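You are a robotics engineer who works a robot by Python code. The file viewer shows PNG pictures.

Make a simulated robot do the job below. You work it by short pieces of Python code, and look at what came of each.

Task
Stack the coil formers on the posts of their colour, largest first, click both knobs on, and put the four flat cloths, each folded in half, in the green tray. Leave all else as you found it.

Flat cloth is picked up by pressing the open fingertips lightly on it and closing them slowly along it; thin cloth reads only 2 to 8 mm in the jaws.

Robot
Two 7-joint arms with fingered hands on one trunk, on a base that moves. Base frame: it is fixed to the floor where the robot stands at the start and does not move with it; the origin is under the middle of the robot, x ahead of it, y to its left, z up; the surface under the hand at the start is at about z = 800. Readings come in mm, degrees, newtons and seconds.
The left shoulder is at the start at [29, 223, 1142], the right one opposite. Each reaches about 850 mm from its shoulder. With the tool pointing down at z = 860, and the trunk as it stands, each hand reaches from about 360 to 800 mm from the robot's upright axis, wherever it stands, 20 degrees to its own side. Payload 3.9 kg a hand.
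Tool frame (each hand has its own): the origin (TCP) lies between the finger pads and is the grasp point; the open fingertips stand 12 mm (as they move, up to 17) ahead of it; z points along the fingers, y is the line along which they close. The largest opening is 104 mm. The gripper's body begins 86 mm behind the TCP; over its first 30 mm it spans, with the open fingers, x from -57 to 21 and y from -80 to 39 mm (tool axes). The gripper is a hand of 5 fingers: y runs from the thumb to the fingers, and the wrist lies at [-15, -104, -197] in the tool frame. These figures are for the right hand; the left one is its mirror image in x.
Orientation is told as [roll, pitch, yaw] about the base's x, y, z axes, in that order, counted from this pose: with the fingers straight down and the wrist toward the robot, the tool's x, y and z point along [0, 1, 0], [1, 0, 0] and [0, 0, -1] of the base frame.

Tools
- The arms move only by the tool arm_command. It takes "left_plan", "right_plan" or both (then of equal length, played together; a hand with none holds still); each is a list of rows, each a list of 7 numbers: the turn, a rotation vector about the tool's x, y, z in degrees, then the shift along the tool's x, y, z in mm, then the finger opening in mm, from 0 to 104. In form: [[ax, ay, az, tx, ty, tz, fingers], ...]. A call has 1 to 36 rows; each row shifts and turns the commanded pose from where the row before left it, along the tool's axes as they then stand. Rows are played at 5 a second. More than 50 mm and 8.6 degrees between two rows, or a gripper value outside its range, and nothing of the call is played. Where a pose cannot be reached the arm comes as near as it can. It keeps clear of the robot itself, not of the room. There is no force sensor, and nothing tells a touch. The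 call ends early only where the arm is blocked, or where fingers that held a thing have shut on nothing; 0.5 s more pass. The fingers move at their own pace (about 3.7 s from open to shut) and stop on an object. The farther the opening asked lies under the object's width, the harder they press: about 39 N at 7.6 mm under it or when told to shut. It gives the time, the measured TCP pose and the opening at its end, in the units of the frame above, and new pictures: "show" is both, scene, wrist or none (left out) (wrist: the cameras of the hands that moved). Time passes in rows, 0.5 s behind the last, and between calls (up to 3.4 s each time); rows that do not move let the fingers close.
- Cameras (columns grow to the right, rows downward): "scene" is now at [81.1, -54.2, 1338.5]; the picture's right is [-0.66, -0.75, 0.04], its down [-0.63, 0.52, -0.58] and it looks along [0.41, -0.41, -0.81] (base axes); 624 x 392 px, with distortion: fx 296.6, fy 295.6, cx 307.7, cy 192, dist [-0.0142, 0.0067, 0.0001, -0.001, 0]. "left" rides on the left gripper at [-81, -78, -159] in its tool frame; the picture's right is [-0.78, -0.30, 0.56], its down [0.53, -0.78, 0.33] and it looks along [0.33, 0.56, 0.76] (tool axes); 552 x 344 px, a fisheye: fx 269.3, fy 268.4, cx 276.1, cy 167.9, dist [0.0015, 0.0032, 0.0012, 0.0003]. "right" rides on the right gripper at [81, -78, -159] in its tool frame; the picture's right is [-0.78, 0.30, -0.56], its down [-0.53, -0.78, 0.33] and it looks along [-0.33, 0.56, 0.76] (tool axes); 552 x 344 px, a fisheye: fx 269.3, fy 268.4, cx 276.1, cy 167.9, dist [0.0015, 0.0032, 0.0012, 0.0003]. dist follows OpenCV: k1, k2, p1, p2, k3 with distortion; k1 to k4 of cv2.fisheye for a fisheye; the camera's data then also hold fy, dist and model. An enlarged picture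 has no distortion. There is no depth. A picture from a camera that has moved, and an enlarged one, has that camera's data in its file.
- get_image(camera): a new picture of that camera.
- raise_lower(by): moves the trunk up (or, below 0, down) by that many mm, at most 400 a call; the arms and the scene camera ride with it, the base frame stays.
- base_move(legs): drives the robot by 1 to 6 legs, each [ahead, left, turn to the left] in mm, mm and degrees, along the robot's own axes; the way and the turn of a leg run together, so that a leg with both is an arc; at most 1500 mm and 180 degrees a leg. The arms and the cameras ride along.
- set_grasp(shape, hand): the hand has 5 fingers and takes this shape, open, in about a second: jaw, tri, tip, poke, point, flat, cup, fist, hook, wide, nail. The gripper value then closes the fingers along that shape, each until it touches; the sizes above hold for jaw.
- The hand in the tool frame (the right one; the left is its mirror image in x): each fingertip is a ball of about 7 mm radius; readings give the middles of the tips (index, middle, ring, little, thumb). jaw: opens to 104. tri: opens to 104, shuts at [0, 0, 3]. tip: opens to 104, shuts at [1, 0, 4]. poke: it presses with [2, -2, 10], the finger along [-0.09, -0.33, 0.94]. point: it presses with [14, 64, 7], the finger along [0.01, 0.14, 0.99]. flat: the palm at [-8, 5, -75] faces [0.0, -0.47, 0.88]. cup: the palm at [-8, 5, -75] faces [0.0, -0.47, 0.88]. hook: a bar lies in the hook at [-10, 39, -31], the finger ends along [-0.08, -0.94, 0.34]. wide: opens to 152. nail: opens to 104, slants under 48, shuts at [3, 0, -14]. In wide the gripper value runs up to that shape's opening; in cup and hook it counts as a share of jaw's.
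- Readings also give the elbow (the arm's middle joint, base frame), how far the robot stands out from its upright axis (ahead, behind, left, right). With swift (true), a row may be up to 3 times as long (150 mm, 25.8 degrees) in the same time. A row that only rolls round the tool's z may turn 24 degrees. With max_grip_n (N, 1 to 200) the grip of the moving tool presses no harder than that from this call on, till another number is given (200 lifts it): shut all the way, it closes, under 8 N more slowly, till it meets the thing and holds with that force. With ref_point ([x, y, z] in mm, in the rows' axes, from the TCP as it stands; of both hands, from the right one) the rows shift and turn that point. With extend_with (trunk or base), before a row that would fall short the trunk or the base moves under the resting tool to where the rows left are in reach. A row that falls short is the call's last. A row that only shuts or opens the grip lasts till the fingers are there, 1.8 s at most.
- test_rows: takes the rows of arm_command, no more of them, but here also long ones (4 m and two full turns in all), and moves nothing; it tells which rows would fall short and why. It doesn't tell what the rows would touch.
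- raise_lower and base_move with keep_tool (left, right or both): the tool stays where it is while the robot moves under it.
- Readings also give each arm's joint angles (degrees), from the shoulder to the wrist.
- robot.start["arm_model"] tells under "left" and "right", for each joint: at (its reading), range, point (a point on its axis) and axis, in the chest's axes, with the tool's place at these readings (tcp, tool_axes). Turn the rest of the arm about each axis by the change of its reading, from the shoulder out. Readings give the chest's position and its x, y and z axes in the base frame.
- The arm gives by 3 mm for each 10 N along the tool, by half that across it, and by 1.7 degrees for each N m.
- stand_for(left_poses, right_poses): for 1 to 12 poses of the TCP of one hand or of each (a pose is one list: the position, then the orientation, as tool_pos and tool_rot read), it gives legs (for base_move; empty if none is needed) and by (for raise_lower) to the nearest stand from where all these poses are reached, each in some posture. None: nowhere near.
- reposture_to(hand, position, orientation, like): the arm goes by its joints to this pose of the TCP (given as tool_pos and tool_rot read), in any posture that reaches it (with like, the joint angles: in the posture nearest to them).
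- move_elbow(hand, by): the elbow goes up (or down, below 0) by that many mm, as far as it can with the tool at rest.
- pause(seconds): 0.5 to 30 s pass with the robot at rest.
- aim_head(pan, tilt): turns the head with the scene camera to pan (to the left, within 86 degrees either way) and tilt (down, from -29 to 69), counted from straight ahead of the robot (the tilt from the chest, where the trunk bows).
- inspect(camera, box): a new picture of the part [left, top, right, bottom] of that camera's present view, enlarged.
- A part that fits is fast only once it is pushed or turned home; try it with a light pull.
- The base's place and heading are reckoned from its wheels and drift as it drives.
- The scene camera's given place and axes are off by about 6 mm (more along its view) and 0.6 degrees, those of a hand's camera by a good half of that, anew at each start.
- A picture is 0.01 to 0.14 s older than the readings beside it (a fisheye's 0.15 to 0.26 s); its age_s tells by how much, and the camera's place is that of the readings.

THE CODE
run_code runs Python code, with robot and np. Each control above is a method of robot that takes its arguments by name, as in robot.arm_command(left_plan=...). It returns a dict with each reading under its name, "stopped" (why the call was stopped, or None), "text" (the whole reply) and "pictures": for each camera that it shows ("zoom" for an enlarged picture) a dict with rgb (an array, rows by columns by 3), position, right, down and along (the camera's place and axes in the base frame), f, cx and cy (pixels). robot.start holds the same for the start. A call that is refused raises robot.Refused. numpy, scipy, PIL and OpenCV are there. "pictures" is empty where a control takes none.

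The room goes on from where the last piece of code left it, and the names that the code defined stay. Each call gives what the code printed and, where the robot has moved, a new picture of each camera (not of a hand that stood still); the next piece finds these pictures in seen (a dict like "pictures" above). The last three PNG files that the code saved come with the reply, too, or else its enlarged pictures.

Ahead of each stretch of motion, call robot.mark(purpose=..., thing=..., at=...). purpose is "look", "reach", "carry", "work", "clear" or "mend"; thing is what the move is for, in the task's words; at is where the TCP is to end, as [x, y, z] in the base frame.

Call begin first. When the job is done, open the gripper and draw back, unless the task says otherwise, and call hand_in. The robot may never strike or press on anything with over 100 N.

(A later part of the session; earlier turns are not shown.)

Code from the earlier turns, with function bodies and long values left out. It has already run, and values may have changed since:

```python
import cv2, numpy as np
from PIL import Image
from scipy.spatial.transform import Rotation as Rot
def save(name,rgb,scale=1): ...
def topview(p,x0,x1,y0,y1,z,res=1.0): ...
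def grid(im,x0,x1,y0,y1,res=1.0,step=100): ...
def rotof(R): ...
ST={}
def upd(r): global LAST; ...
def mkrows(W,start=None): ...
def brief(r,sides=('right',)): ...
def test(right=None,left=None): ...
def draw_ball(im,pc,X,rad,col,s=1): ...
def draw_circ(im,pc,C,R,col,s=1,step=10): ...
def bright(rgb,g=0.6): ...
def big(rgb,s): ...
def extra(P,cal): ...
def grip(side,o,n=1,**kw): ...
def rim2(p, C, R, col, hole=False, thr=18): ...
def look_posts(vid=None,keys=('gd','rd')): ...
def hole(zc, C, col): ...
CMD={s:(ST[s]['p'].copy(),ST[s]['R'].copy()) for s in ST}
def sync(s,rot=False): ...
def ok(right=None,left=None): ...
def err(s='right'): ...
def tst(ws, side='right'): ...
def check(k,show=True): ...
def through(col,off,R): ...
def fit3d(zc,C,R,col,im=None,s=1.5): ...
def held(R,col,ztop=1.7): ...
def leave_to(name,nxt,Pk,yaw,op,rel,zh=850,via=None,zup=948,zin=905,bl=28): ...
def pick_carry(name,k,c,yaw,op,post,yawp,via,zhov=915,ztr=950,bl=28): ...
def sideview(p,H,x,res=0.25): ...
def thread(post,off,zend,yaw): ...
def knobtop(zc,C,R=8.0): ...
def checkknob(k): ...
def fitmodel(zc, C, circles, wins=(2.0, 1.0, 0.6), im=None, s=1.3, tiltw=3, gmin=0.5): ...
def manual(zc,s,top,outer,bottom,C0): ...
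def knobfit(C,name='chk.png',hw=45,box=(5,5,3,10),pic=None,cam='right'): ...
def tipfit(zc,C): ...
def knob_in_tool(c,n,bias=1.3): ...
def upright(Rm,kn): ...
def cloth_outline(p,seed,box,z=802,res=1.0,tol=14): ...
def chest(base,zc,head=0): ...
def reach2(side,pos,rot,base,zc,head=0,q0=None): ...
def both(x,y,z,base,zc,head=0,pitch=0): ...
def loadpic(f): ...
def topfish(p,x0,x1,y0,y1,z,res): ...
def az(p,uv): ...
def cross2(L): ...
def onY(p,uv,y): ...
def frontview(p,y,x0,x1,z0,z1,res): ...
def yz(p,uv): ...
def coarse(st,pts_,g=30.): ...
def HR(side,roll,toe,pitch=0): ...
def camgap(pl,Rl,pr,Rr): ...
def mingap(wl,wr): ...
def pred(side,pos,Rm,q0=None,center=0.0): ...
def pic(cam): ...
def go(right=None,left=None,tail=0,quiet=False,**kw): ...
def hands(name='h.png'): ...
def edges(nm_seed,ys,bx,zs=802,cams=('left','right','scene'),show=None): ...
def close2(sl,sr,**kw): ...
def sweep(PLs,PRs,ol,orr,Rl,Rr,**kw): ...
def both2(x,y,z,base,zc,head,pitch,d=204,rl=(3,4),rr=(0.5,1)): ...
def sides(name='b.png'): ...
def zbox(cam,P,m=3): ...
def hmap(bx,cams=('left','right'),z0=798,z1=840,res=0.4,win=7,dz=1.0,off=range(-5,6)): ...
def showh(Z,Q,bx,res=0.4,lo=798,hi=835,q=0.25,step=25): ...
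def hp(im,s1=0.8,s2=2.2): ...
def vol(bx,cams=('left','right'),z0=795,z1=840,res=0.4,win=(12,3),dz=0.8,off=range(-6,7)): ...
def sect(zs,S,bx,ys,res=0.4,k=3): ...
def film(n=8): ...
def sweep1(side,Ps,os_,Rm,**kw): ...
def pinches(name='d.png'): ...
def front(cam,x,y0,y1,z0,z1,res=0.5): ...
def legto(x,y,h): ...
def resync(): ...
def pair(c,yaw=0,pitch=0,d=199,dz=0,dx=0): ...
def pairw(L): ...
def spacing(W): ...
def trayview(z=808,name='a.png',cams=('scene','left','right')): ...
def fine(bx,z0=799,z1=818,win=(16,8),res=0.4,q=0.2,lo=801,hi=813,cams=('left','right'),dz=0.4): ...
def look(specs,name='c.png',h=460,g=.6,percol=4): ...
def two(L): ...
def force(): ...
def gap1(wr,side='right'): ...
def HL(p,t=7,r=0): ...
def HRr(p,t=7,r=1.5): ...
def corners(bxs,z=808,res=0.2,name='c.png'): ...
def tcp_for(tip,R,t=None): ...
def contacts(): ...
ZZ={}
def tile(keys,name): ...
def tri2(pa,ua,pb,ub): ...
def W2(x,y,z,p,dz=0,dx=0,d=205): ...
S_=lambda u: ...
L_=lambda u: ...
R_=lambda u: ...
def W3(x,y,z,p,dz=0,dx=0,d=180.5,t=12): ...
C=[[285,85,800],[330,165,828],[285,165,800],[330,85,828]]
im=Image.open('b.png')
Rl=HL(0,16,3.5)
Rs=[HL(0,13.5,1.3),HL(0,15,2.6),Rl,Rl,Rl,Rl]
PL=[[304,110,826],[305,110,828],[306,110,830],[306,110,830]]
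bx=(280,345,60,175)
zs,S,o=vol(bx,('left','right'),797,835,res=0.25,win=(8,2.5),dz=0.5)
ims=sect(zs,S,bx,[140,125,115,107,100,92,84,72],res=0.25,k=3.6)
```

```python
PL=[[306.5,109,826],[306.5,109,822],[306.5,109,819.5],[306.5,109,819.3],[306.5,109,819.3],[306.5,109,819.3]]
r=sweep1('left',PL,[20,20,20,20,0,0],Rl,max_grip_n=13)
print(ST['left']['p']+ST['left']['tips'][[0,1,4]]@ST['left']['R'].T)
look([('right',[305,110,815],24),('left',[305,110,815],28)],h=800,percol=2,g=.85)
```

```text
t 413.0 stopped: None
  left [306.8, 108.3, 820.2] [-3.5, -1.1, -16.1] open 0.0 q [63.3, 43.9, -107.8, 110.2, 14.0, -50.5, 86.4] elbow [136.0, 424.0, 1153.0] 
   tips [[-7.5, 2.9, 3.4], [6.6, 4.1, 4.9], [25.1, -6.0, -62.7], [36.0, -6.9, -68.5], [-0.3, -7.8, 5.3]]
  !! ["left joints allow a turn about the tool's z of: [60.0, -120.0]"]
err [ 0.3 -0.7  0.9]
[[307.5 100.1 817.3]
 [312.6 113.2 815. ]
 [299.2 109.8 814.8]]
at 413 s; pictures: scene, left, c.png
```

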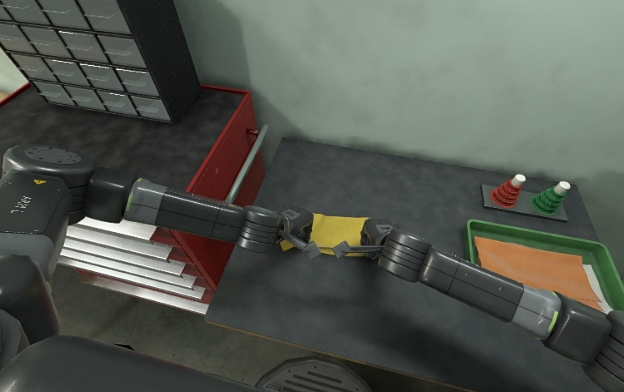

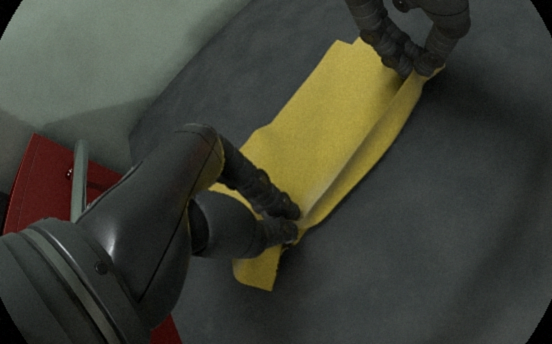

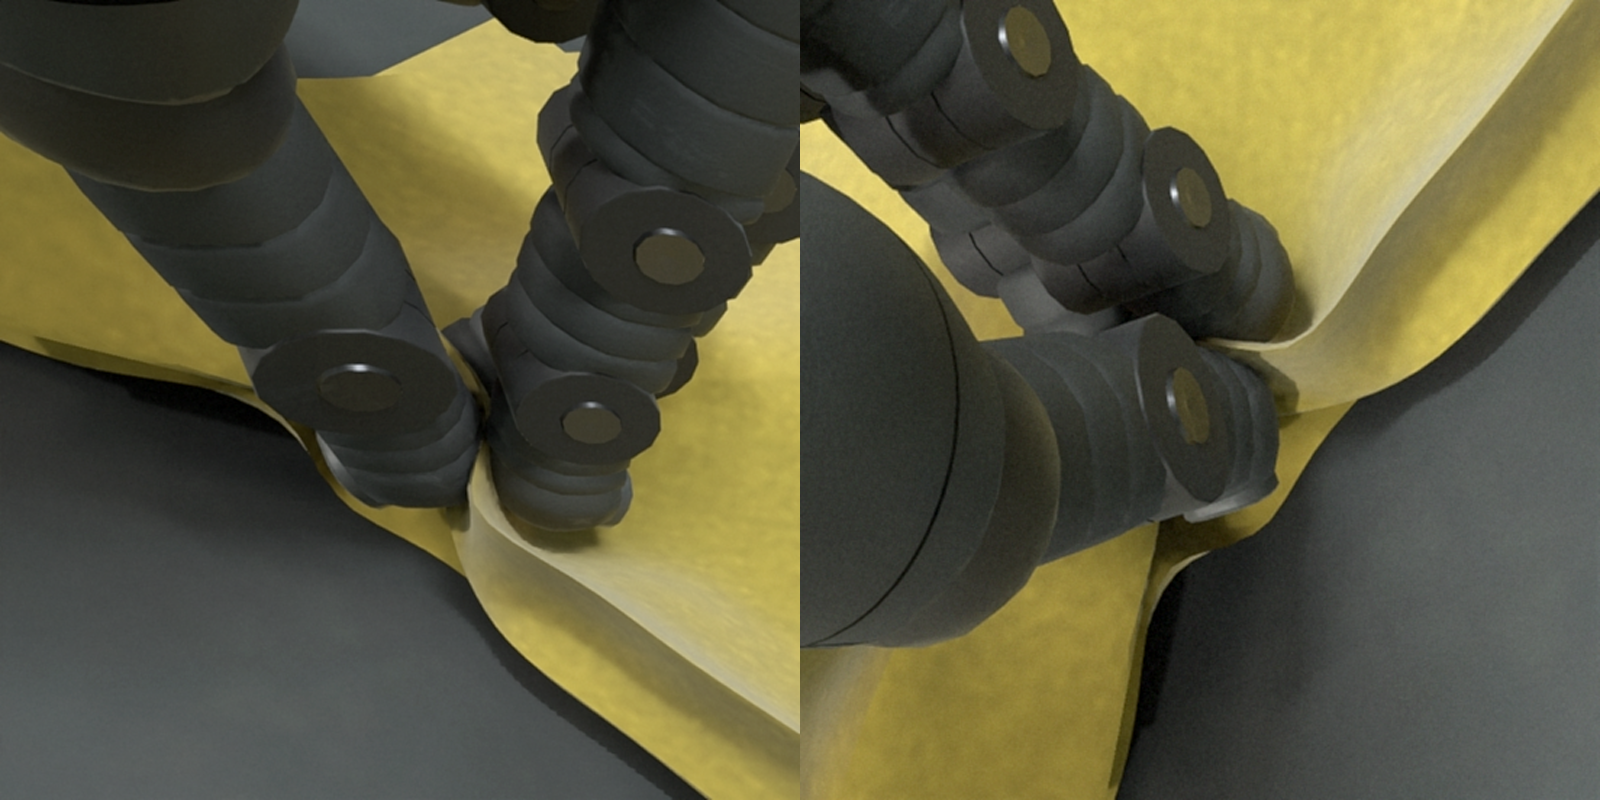

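```python
robot.mark(purpose='carry',thing='yellow cloth',at=[385,-62,975])
pl=CMD['left'][0].copy();pr=CMD['right'][0].copy()
wl=[(pl+[6,0,22],HL(0,16,3.5),0,7,10),(np.array([355,106,900.]),HL(0,16,3.5),0,16,25),(np.array([384,98,975.]),HL(0,16,3.5),0,18,0)]
wr=[(pr+[4,0,17],HRr(0,12),0,7,10),(np.array([356,-54.5,900.]),HRr(0,13),0,16,25),(np.array([385,-62.5,975.]),HRr(0,13),0,18,0)]
print(mingap(wl,wr))
if ok(left=wl,right=wr): r=go(left=wl,right=wr,max_grip_n=13)
ZZ['s']=zbox('scene',[[350,-110,810],[410,175,990],[350,175,810],[410,-110,990]])
ZZ['r']=zbox('right',[[340,-110,820],[420,175,990],[340,175,820],[420,-110,990]])
ZZ['l']=zbox('left',[[340,-110,820],[420,175,990],[340,175,820],[420,-110,990]])
save('a.png',bright(ZZ['s']['rgb'],.9),2.5)
tile(['l','r'],'b.png');im=Image.open('b.png');im.resize((int(im.width*1.75),int(im.height*1.75)),Image.LANCZOS).save('b.png')
```

```text
50.95683115919888
right err [ 0.3  0.1 -0.1] left err [-0.4 -0.3  0.5] rows 13 t 416.1 stopped: None
  right [385.3, -62.4, 974.9] [1.3, -0.2, 12.8] open 5.2 q [61.0, 29.5, -72.1, 106.3, 35.7, -77.8, 58.7] elbow [166.0, -381.0, 1133.0] 
   tips [[7.6, 7.4, 3.2], [-9.8, 4.7, 1.9], [-25.1, -5.1, -64.8], [-37.1, -5.8, -69.6], [2.0, -4.9, 1.5]]
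  left [383.6, 97.7, 975.5] [-3.5, -1.1, -16.0] open 0.0 q [85.7, 43.5, -103.2, 111.2, 45.7, -54.5, 70.4] elbow [166.0, 421.0, 1247.0] 
   tips [[-7.5, 2.9, 3.4], [6.6, 4.1, 4.9], [25.8, -4.9, -66.0], [36.9, -6.0, -69.8], [-0.3, -7.8, 5.3]]
  !! ["left joints allow a turn about the tool's z of: [30.0, -130.0]", "right joints allow a turn about the tool's z of: [130.0, -200.0]"]
l x0 0
r x0 552
at 417 s; pictures: scene, right, left, a.png, b.png
```

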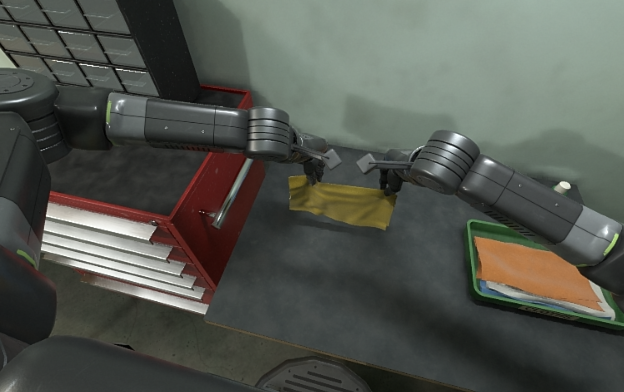

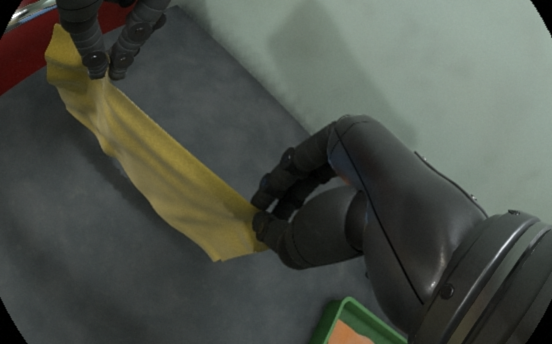

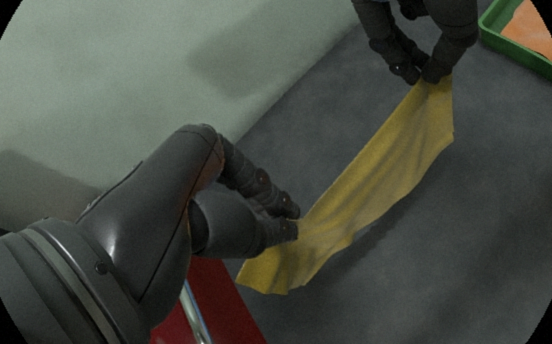

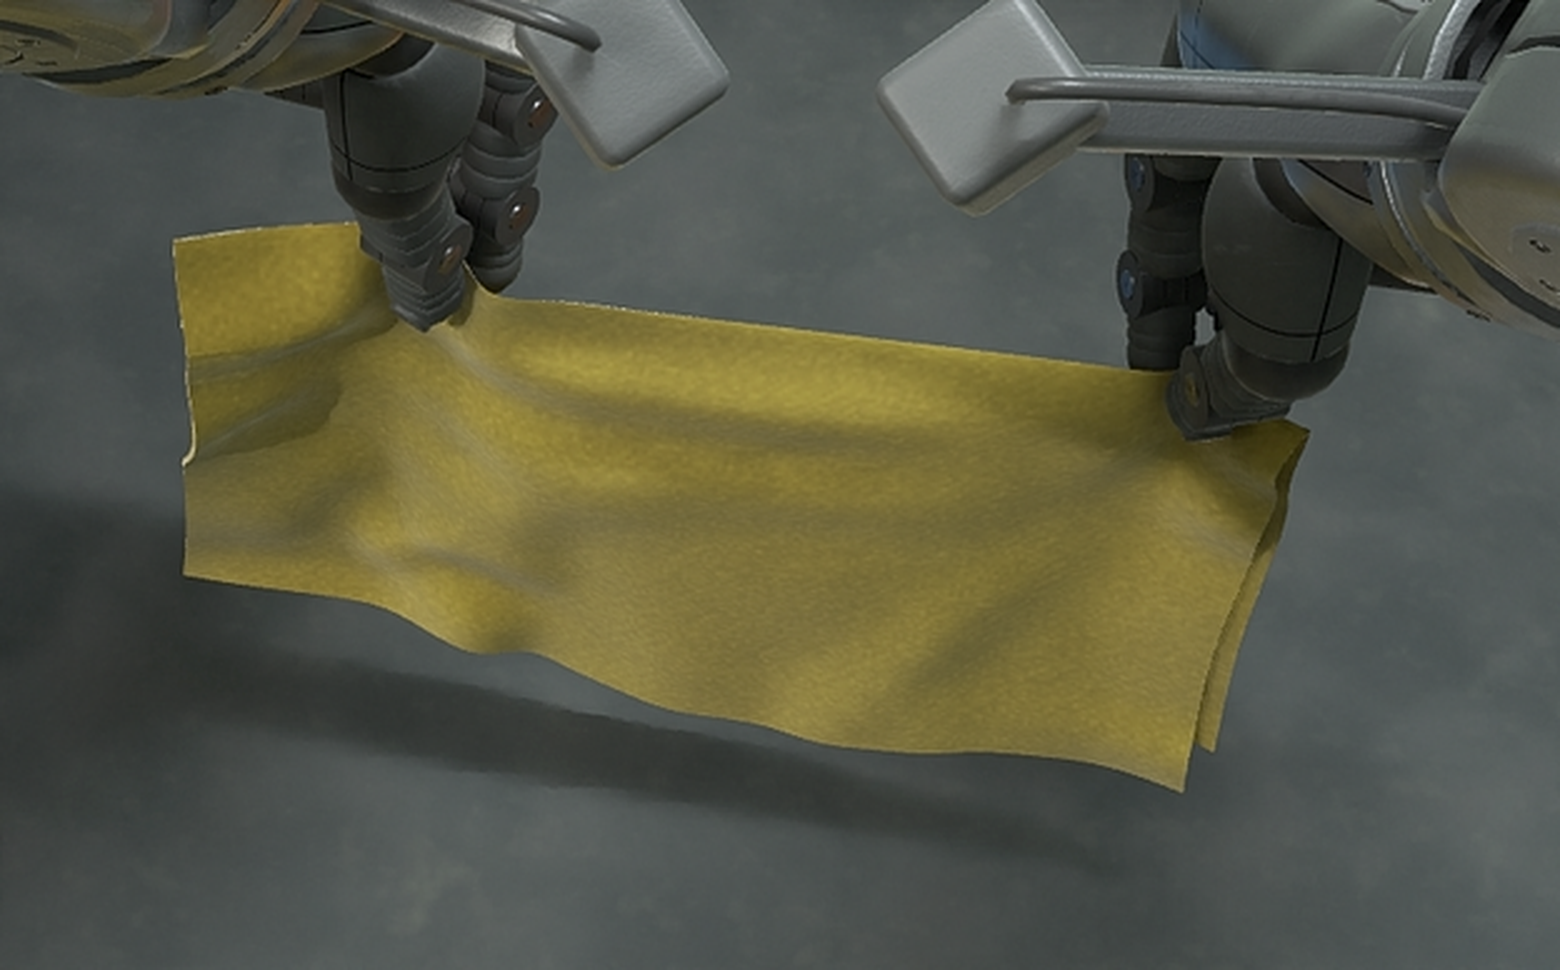

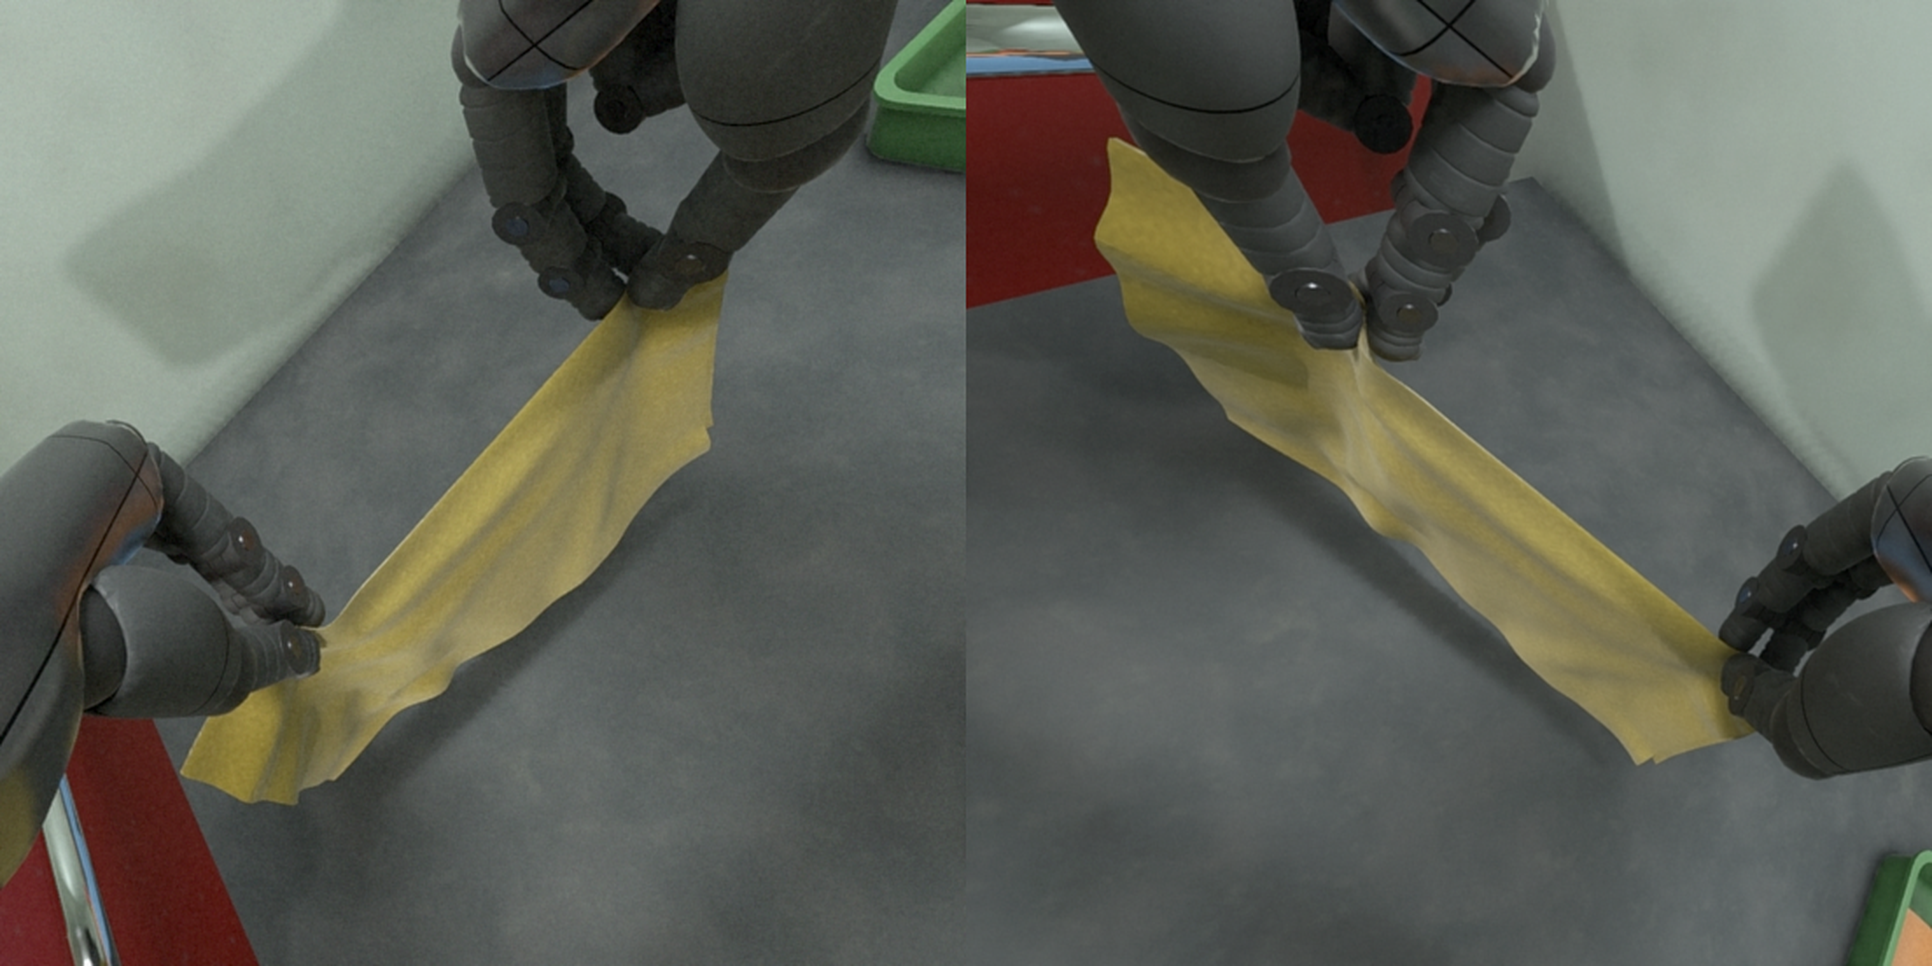

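```python
def t3(name,us,ul,ur):
    o=[]
    if ul is not None:o.append(tri2(ZZ['s'],S_(us),ZZ['l'],L_(ul)))
    if ur is not None:o.append(tri2(ZZ['s'],S_(us),ZZ['r'],R_(ur)))
    print(name,[(x.round(),round(e,1)) for x,e in o])
t3('near right',(1184,792),(709,449),(1638,764))
t3('far right',(1215,752),(711,427),(1655,763))
t3('near left',(184,575),(333,780),(1229,418))
t3('crease left',(174,239),(181,772),(1112,139))
t3('kink',(183,463),(297,804),(1130,325))
t3('crease right',(1309,431),(728,268),None)
```

```text
near right [(array([371., -87., 836.]), np.float64(0.9)), (array([372., -87., 835.]), np.float64(1.2))]
far right [(array([375., -91., 850.]), np.float64(2.1)), (array([374., -90., 852.]), np.float64(2.1))]
near left [(array([373., 159., 845.]), np.float64(2.0)), (array([369., 157., 850.]), np.float64(0.4))]
crease left [(array([366., 151., 981.]), np.float64(1.5)), (array([365., 151., 982.]), np.float64(0.9))]
kink [(array([353., 149., 920.]), np.float64(1.5)), (array([350., 148., 926.]), np.float64(3.0))]
crease right [(array([374., -83., 966.]), np.float64(10.6))]
at 417 s; pictures: none, as the robot has not moved
```

```python
def W4(x,y,z,p,dz=0,dx=0,d=160.5):
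    return (np.array([x-dx/2,y+d/2,z-dz/2],float),HL(p,16,3.5)),(np.array([x+dx/2,y-d/2,z+dz/2],float),HRr(p,13))
poses=[(440,-455,998,-2),(472,-455,962,-6),(430,-455,930,-6),(300,-455,848,0),(275,-455,895,4)]
for base,head in(((-60,-28),-24),((-60,-30),-28),((-45,-35),-28),((-45,-45),-30),((-60,-45),-32),((-30,-45),-30)):
    out=[]
    for x,y,z,p in poses:
        (pl,Rl_),(pr,Rr_)=W4(x,y,z,p)
        l=reach2('left',pl,rotof(Rl_),base,1269,head);r_=reach2('right',pr,rotof(Rr_),base,1269,head)
        out.append('L%3.0f R%3.0f elR%s'%(l[0],r_[0],np.round(r_[2]).astype(int)))
    print(base,head,*out,sep=' | ')
```

```text
(-60, -28) | -24 | L 13 R 45 elR[  45 -490 1183] | L 11 R 31 elR[  76 -460 1172] | L 11 R 47 elR[  24 -490 1146] | L  8 R 69 elR[ -84 -526 1132] | L  9 R 64 elR[-104 -540 1158]
(-60, -30) | -28 | L 18 R 37 elR[  51 -472 1188] | L 17 R 15 elR[  95 -427 1191] | L 17 R 40 elR[  30 -472 1149] | L 12 R 65 elR[ -84 -515 1123] | L 14 R 64 elR[-104 -531 1148]
(-45, -35) | -28 | L 20 R 46 elR[  45 -491 1182] | L 18 R 32 elR[  75 -462 1170] | L 18 R 48 elR[  23 -490 1145] | L 13 R 70 elR[ -85 -525 1127] | L 14 R 64 elR[-105 -539 1152]
(-45, -45) | -30 | L 24 R 45 elR[  44 -493 1182] | L 23 R 30 elR[  75 -462 1172] | L 22 R 47 elR[  22 -493 1144] | L 16 R 68 elR[ -87 -529 1124] | L 17 R 64 elR[-106 -543 1148]
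(-60, -45) | -32 | L 26 R 33 elR[  53 -467 1193] | L 25 R -6 elR[ 108 -404 1214] | L 24 R 36 elR[  31 -469 1151] | L 19 R 62 elR[ -86 -516 1117] | L 20 R 63 elR[-106 -533 1142]
(-30, -45) | -30 | L 24 R 51 elR[  41 -505 1179] | L 23 R 39 elR[  68 -479 1164] | L 21 R 52 elR[  19 -503 1142] | L 15 R 69 elR[ -86 -533 1127] | L 16 R 61 elR[-106 -546 1151]
at 417 s; pictures: none, as the robot has not moved
```

```python
robot.mark(purpose='carry',thing='yellow cloth',at=[372,-355,999])
W=two([(*W4(400,-25,999,0),0,18,0)])
if ok(**W): r=go(**W,max_grip_n=13)
r=upd(robot.base_move(legs=[legto(-47,-35,-28)]));resync();brief(r,['left','right']);print(r['robot x, y, heading'],np.linalg.norm(ST['left']['p']-ST['right']['p']))
bx=(235,620,-620,-250)
save('a.png',grid(bright(topview(zbox('scene',[[x,y,843] for x in bx[:2] for y in bx[2:]]),*bx,843,0.5),.75),*bx,0.5,25))
```

```text
right err [ 0.  -0.2 -0.1] left err [ 0.3 -0.5  1. ] rows 4 t 418.6 stopped: None
  right [400.0, -105.5, 998.9] [1.3, -0.2, 12.9] open 5.2 q [63.6, 35.5, -69.8, 106.9, 41.7, -75.8, 53.9] elbow [157.0, -412.0, 1152.0] 
   tips [[7.6, 7.4, 3.2], [-9.8, 4.7, 1.9], [-25.1, -5.1, -64.8], [-37.1, -5.8, -69.6], [2.0, -4.9, 1.5]]
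  left [400.3, 54.8, 1000.0] [-3.4, -1.1, -16.0] open 0.0 q [89.1, 35.9, -102.4, 106.8, 50.1, -57.3, 71.3] elbow [192.0, 386.0, 1261.0] 
   tips [[-7.5, 2.9, 3.4], [6.6, 4.1, 4.9], [25.8, -4.9, -66.0], [36.9, -6.0, -69.8], [-0.3, -7.8, 5.3]]
  !! ["left joints allow a turn about the tool's z of: [190.0, -140.0]", "right joints allow a turn about the tool's z of: [130.0, -190.0]"]
t 420.9 stopped: None
  left [427.1, -205.3, 999.6] [-3.5, -1.1, -42.9] open 0.0 q [89.0, 35.9, -102.3, 106.8, 50.0, -57.3, 71.5] elbow [391.0, 184.0, 1260.0] 
   tips [[-7.5, 2.9, 3.4], [6.6, 4.1, 4.9], [25.8, -4.9, -66.0], [36.9, -6.0, -69.8], [-0.3, -7.8, 5.3]]
  right [354.9, -347.9, 998.6] [1.3, -0.2, -14.1] open 5.2 q [63.6, 35.5, -69.8, 106.9, 41.7, -75.8, 53.9] elbow [-1.0, -511.0, 1152.0] 
   tips [[7.6, 7.4, 3.2], [-9.8, 4.7, 1.9], [-25.1, -5.1, -64.8], [-37.1, -5.8, -69.6], [2.0, -4.9, 1.5]]
[-45.9, -39.6, -27.7] 159.8392942927364
at 421 s; pictures: scene, right, left, a.png
```

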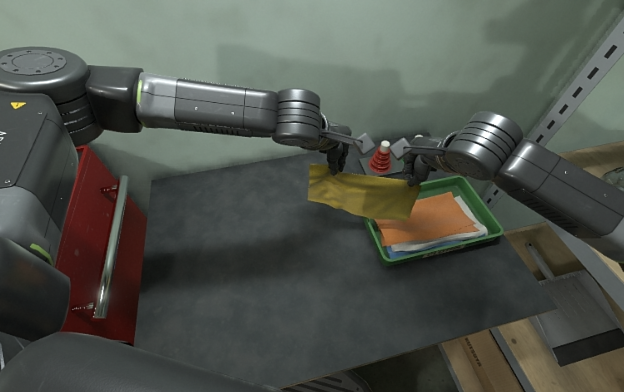

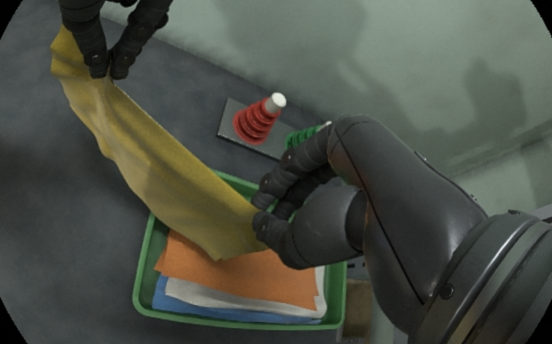

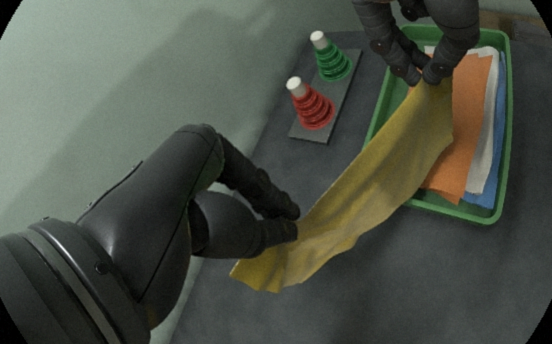

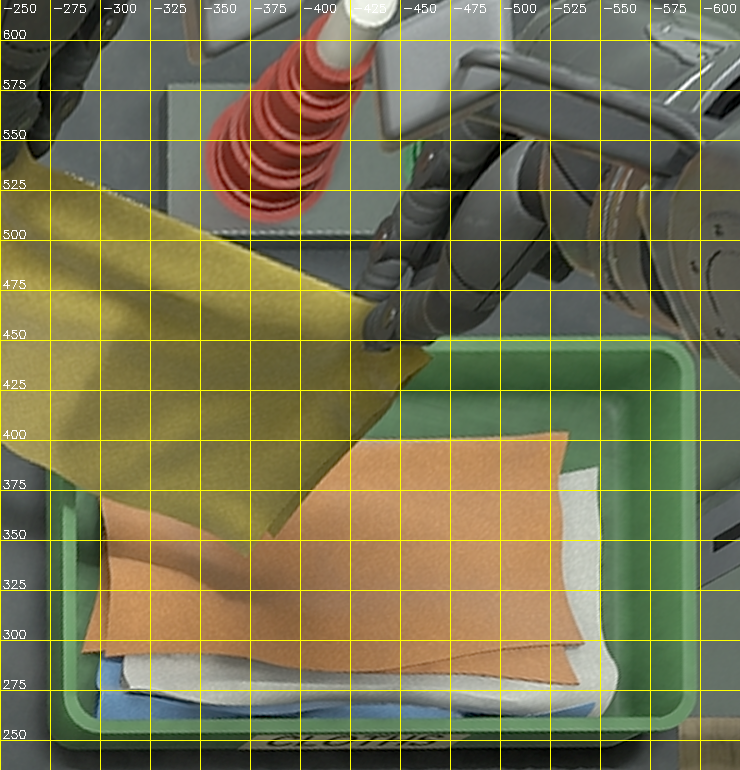

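```python
def W5(x,y,z,p,yaw=0,dz=0,d=160.3):
    Rz=Rot.from_euler('z',yaw,degrees=True).as_matrix();c=np.array([x,y,z],float)
    return (c+Rz@[0,d/2,-dz/2],Rz@HL(p,16,3.5)),(c-Rz@[0,d/2,-dz/2],Rz@HRr(p,13))
L=[(*W5(425,-365,999,0,-13),0,30,30),(*W5(462,-445,996,-3,-2),0,26,15),(*W5(474,-455,966,-7,0,6),0,14,10),(*W5(440,-455,938,-7,0,6),0,14,15),(*W5(345,-455,876,-4,0,4),0,14,20),(*W5(296,-455,850,-1,0,0),0,11,0)]
W=two(L);n=len(mkrows(W,CMD)['left_plan']);print(mingap(W['left'],W['right']),n,spacing(W))
robot.mark(purpose='carry',thing='yellow cloth',at=[296,-535,850])
if n<=36 and ok(**W):
    r=go(**W,max_grip_n=13)
    trayview(822)
```

```text
51.49500354563994 27 [(159, 52), (159, 51), (159, 52), (160, 53), (160, 53), (160, 52), (160, 52), (161, 54), (160, 53), (160, 53), (160, 53), (160, 53), (160, 53), (160, 53), (160, 53), (160, 53), (160, 53), (160, 53), (160, 53), (160, 53), (160, 53), (160, 53), (160, 53), (160, 53), (160, 53), (160, 53), (160, 53)]
right err [-0.8 -0.5 -0.4] left err [-0.7 -0.8  0.3] rows 27 t 427.4 stopped: None
  right [295.2, -535.6, 849.6] [1.3, -1.5, 12.8] open 5.2 q [46.0, 48.5, -59.8, 74.8, 83.2, -42.9, -28.4] elbow [-98.0, -526.0, 1117.0] 
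   tips [[7.6, 7.4, 3.2], [-9.8, 4.7, 1.9], [-25.1, -5.1, -64.8], [-37.1, -5.8, -69.6], [2.0, -4.9, 1.5]]
  left [295.3, -375.6, 850.3] [-3.2, -1.9, -15.8] open 0.0 q [57.5, -8.4, -91.9, 69.5, 19.1, -82.8, 99.1] elbow [273.0, -29.0, 1096.0] 
   tips [[-7.5, 2.9, 3.4], [6.7, 3.6, 5.1], [25.8, -4.9, -66.0], [36.9, -6.0, -69.8], [-0.3, -7.8, 5.3]]
  !! ["left joints allow a turn about the tool's z of: [80.0, -20.0]", "right joints allow a turn about the tool's z of: [180.0, -60.0]"]
at 427 s; pictures: scene, right, left, a.png
```

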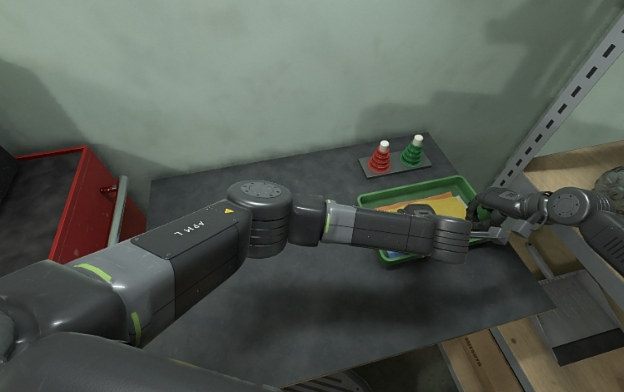

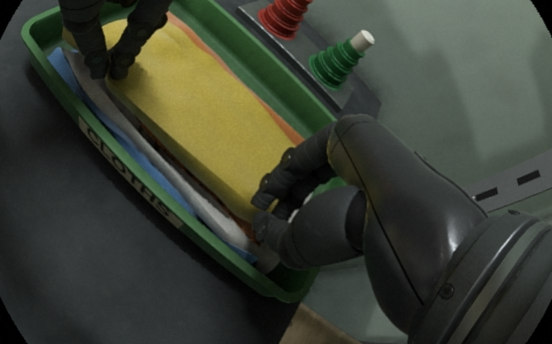

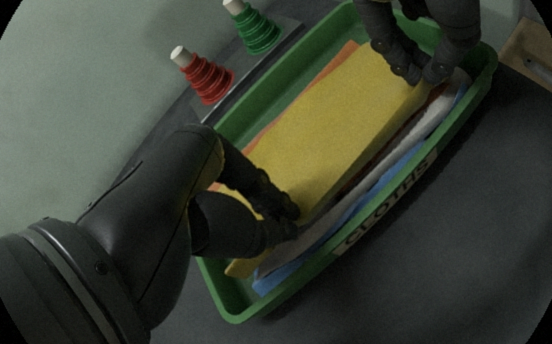

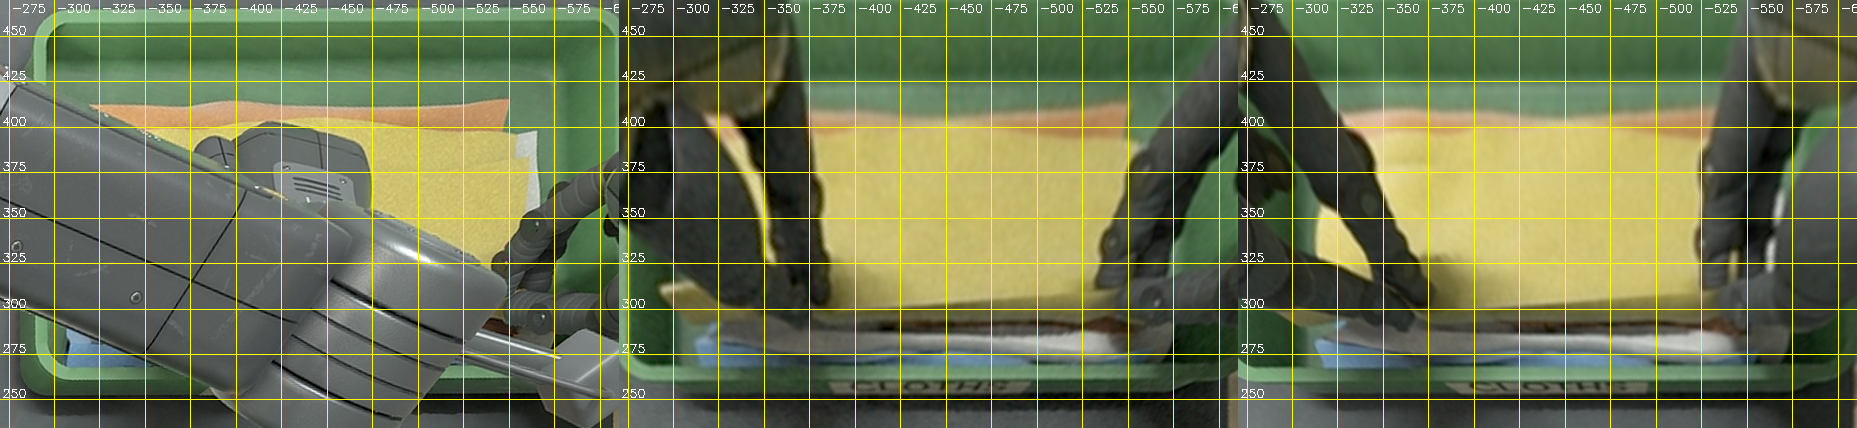

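```python
robot.mark(purpose='clear',thing='yellow cloth',at=[285,-520,925])
seq=[(290,847,-2,0),(284,843.5,-3,0),(284,843.5,-3,8),(285.5,844,-3,14),(284,851,-2,19),(277,861,0,22),(270,878,2,26),(272,902,4,32),(282,925,5,38)]
Q=[W5(x,-455+max(0,z-878)*0.3,z,p) for x,z,p,o in seq];os_=[s[3] for s in seq]
r=sweep([q[0][0] for q in Q],[q[1][0] for q in Q],os_,os_,[q[0][1] for q in Q],[q[1][1] for q in Q])
trayview(824)
```

```text
t 431.1 stopped: None
  left [281.9, -358.6, 925.0] [-4.8, 3.8, -16.1] open 37.2 q [63.6, -3.6, -86.1, 83.3, 29.6, -91.7, 97.6] elbow [305.0, -15.0, 1126.0] 
   tips [[-9.3, 26.2, 3.9], [9.1, 26.7, 4.5], [25.1, -7.2, -56.5], [35.6, -9.6, -61.6], [-0.9, -26.9, 3.3]]
  right [282.5, -519.6, 925.1] [2.8, 4.5, 13.1] open 37.8 q [54.4, 52.8, -61.7, 85.3, 80.3, -56.0, -15.5] elbow [-101.0, -543.0, 1154.0] 
   tips [[8.1, 25.8, 4.0], [-8.5, 26.4, 4.3], [-25.0, -7.4, -54.4], [-36.2, -7.9, -61.8], [-0.3, -27.3, 3.0]]
  !! ["left joints allow a turn about the tool's z of: [160.0, -40.0]", "right joints allow a turn about the tool's z of: [190.0, -90.0]"]
err [-0.1  2.1  0. ] [0.5 1.4 0.1]
at 431 s; pictures: scene, right, left, a.png
```

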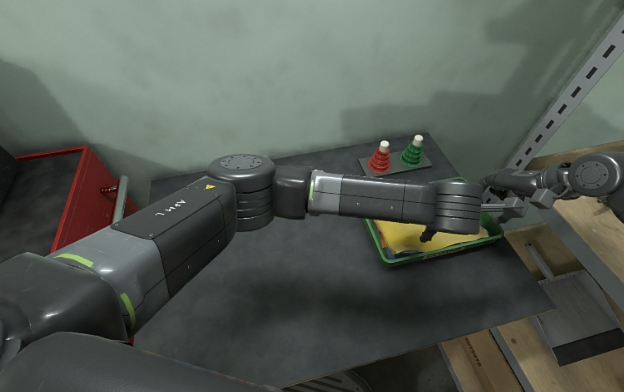

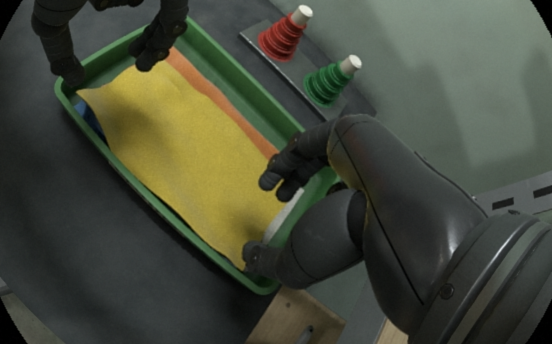

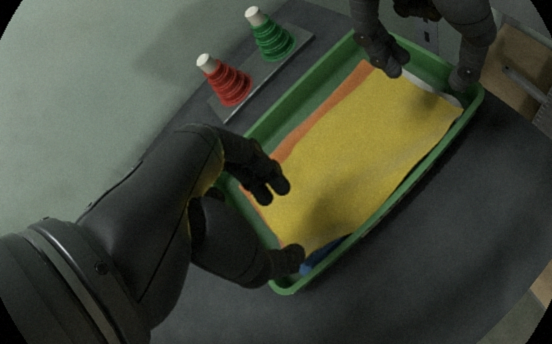

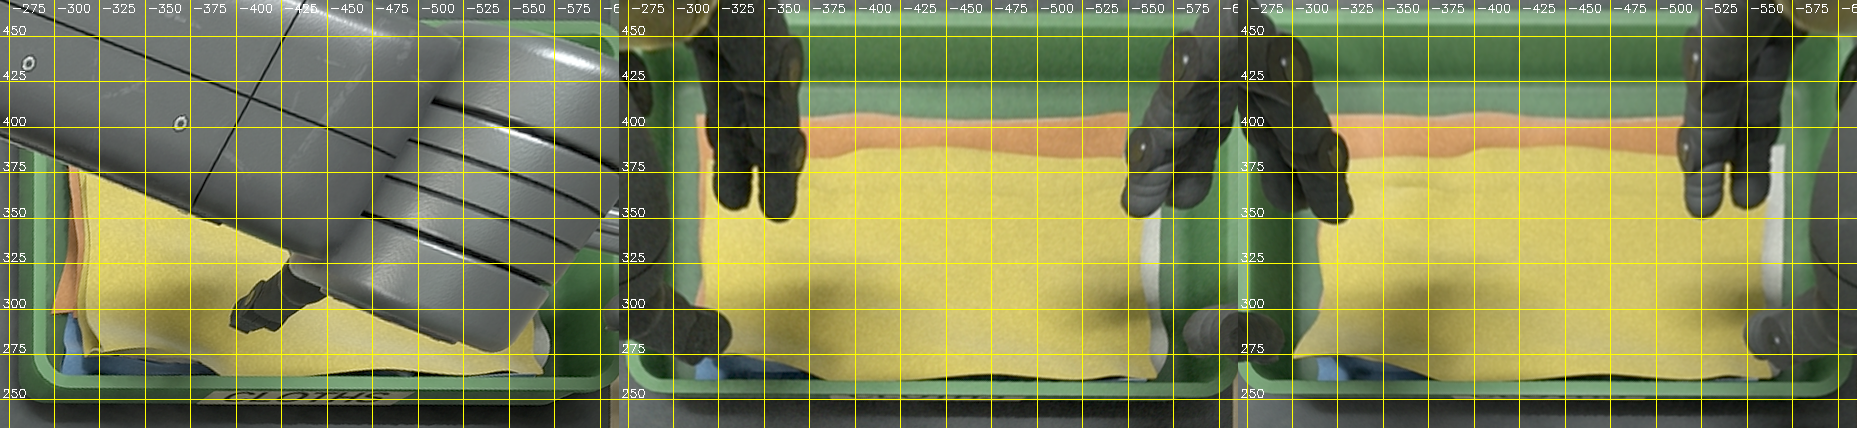

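```python
robot.mark(purpose='clear',thing='green tray',at=[215,-500,1000])
wl=[(np.array([290,-290,975.]),HL(8,12),70,30,40),(np.array([330,-30,995.]),HL(8,10),70,38,0)]
wr=[(np.array([255,-512,970.]),HRr(6,10),70,30,20),(np.array([205,-495,1000.]),HRr(8,8),70,38,0)]
print(mingap(wl,wr))
q=None
for w in wr:
    q,e,P=pred('right',w[0],w[1],q);print(q.round(),e,P[3].round())
if ok(left=wl,right=wr): r=go(left=wl,right=wr)
z=zbox('scene',[[245,-275,800],[460,-275,843],[245,-605,800],[460,-605,843]],2);save('a.png',bright(z['rgb'],.9),2.4)
z=zbox('scene',[[525,-345,800],[605,-345,910],[525,-565,800],[605,-565,910]],2);save('b.png',bright(z['rgb'],.9),2)
trayview(826,name='c.png',cams=('scene','right'))
```

```text
53.019891465576436
[ 56.  59. -61.  96.  79. -60.  -6.] 1.2710574864626038e-13 [-127. -555. 1176.]
[ 56.  67. -60. 108.  79. -63.   2.] 2.9536706862851543e-13 [-169. -560. 1199.]
right err [-0.1  1.5  0.1] left err [0.2 2.2 0.4] rows 12 t 434.6 stopped: None
  right [204.9, -493.5, 1000.1] [2.7, 7.8, 8.4] open 69.3 q [56.0, 67.2, -59.0, 108.2, 79.6, -63.8, 1.7] elbow [-169.0, -558.0, 1198.0] 
   tips [[8.7, 42.1, 3.9], [-8.3, 42.6, 3.7], [-25.0, -7.4, -54.4], [-36.2, -7.9, -61.8], [0.4, -42.5, 3.4]]
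  left [330.2, -27.8, 995.4] [-1.5, 8.0, -10.2] open 69.1 q [69.2, 54.7, -83.4, 140.2, 45.4, -96.6, 100.1] elbow [354.0, 294.0, 1198.0] 
   tips [[-8.9, 42.4, 3.6], [8.7, 41.8, 4.1], [25.1, -7.2, -56.5], [35.6, -9.6, -61.6], [0.1, -43.9, 2.5]]
  !! ["left joints allow a turn about the tool's z of: [260.0, -70.0]", "right joints allow a turn about the tool's z of: [160.0, -170.0]"]
at 435 s; pictures: scene, right, left, a.png, b.png, c.png
```

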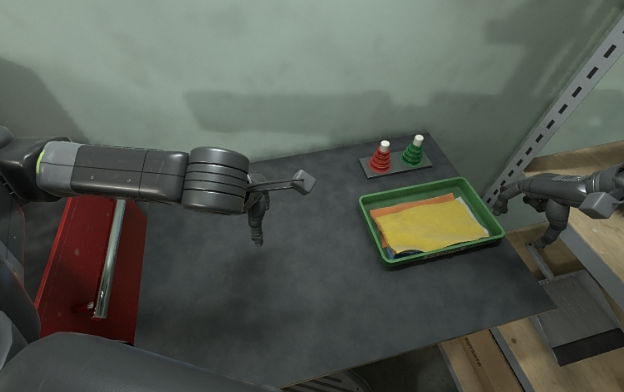

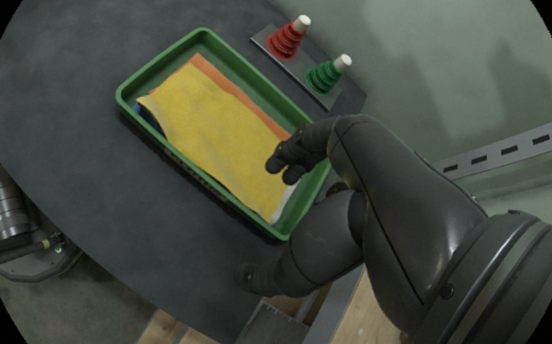

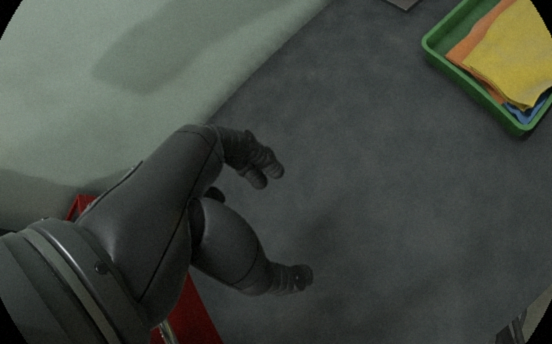

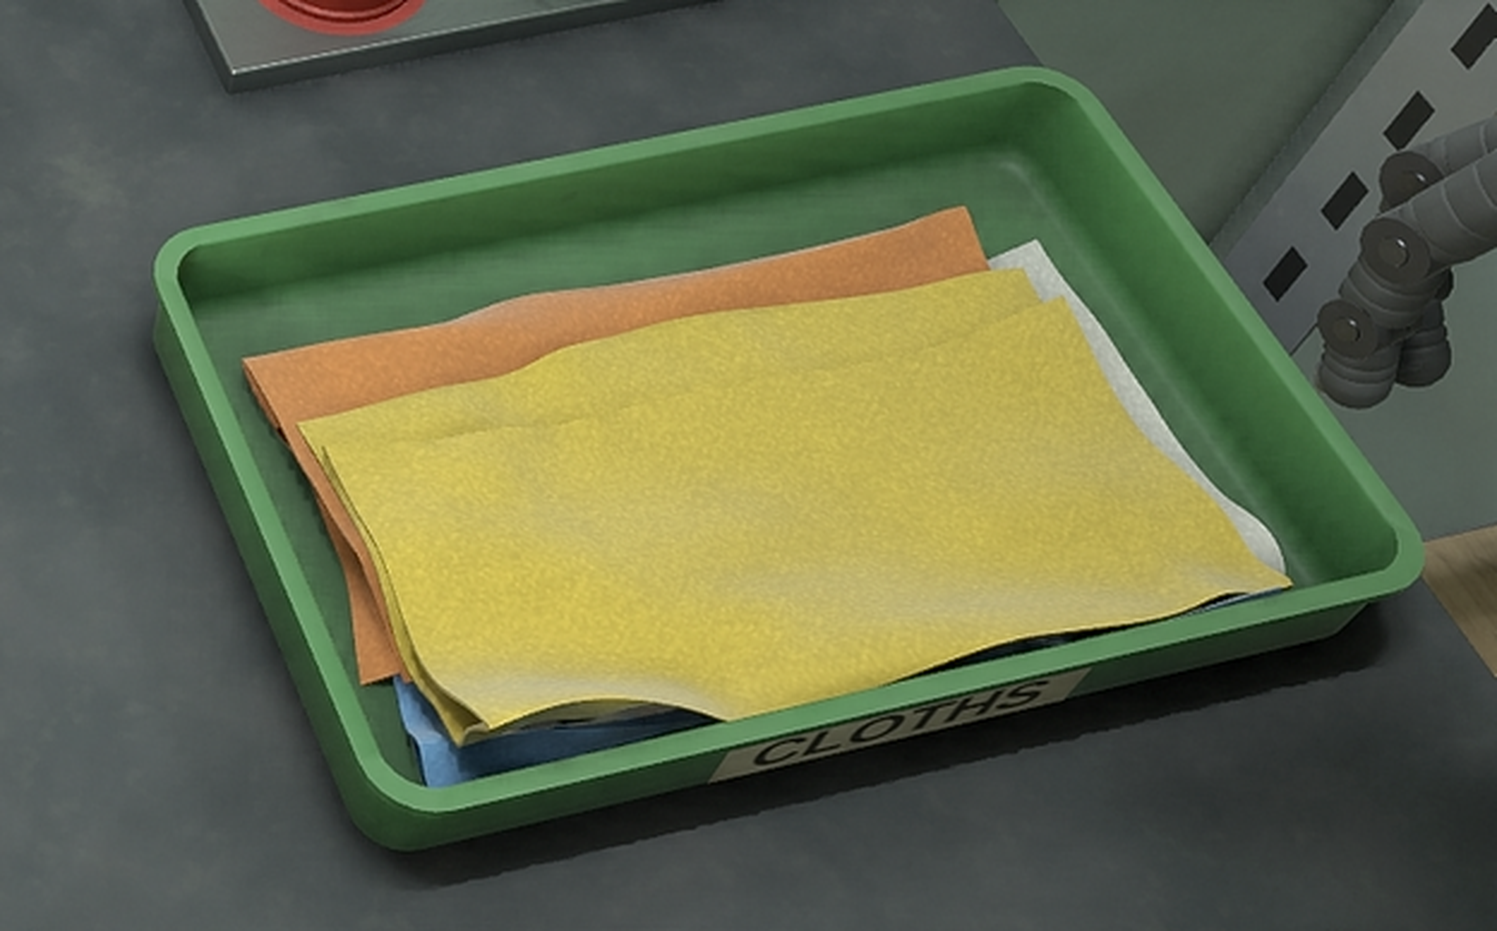

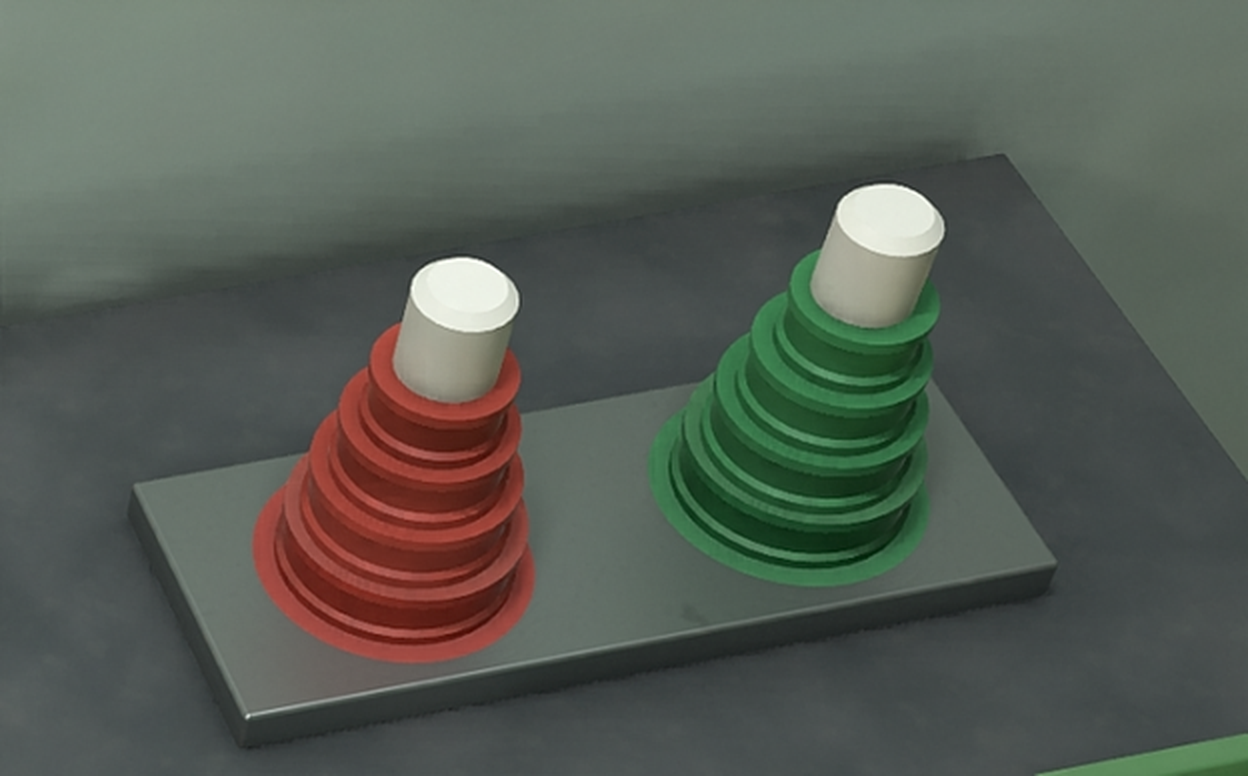

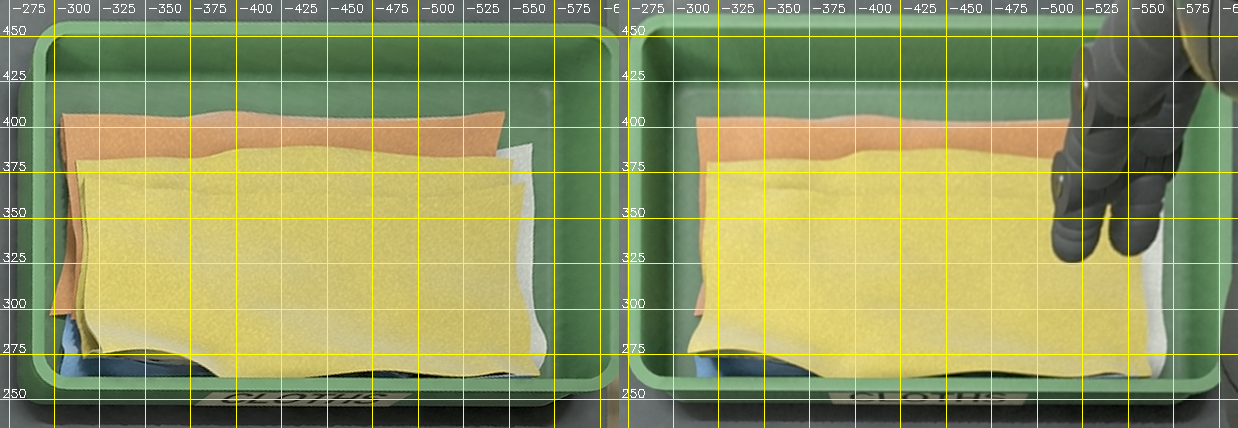

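Request:
hand_in()

```text
Handed in.
```

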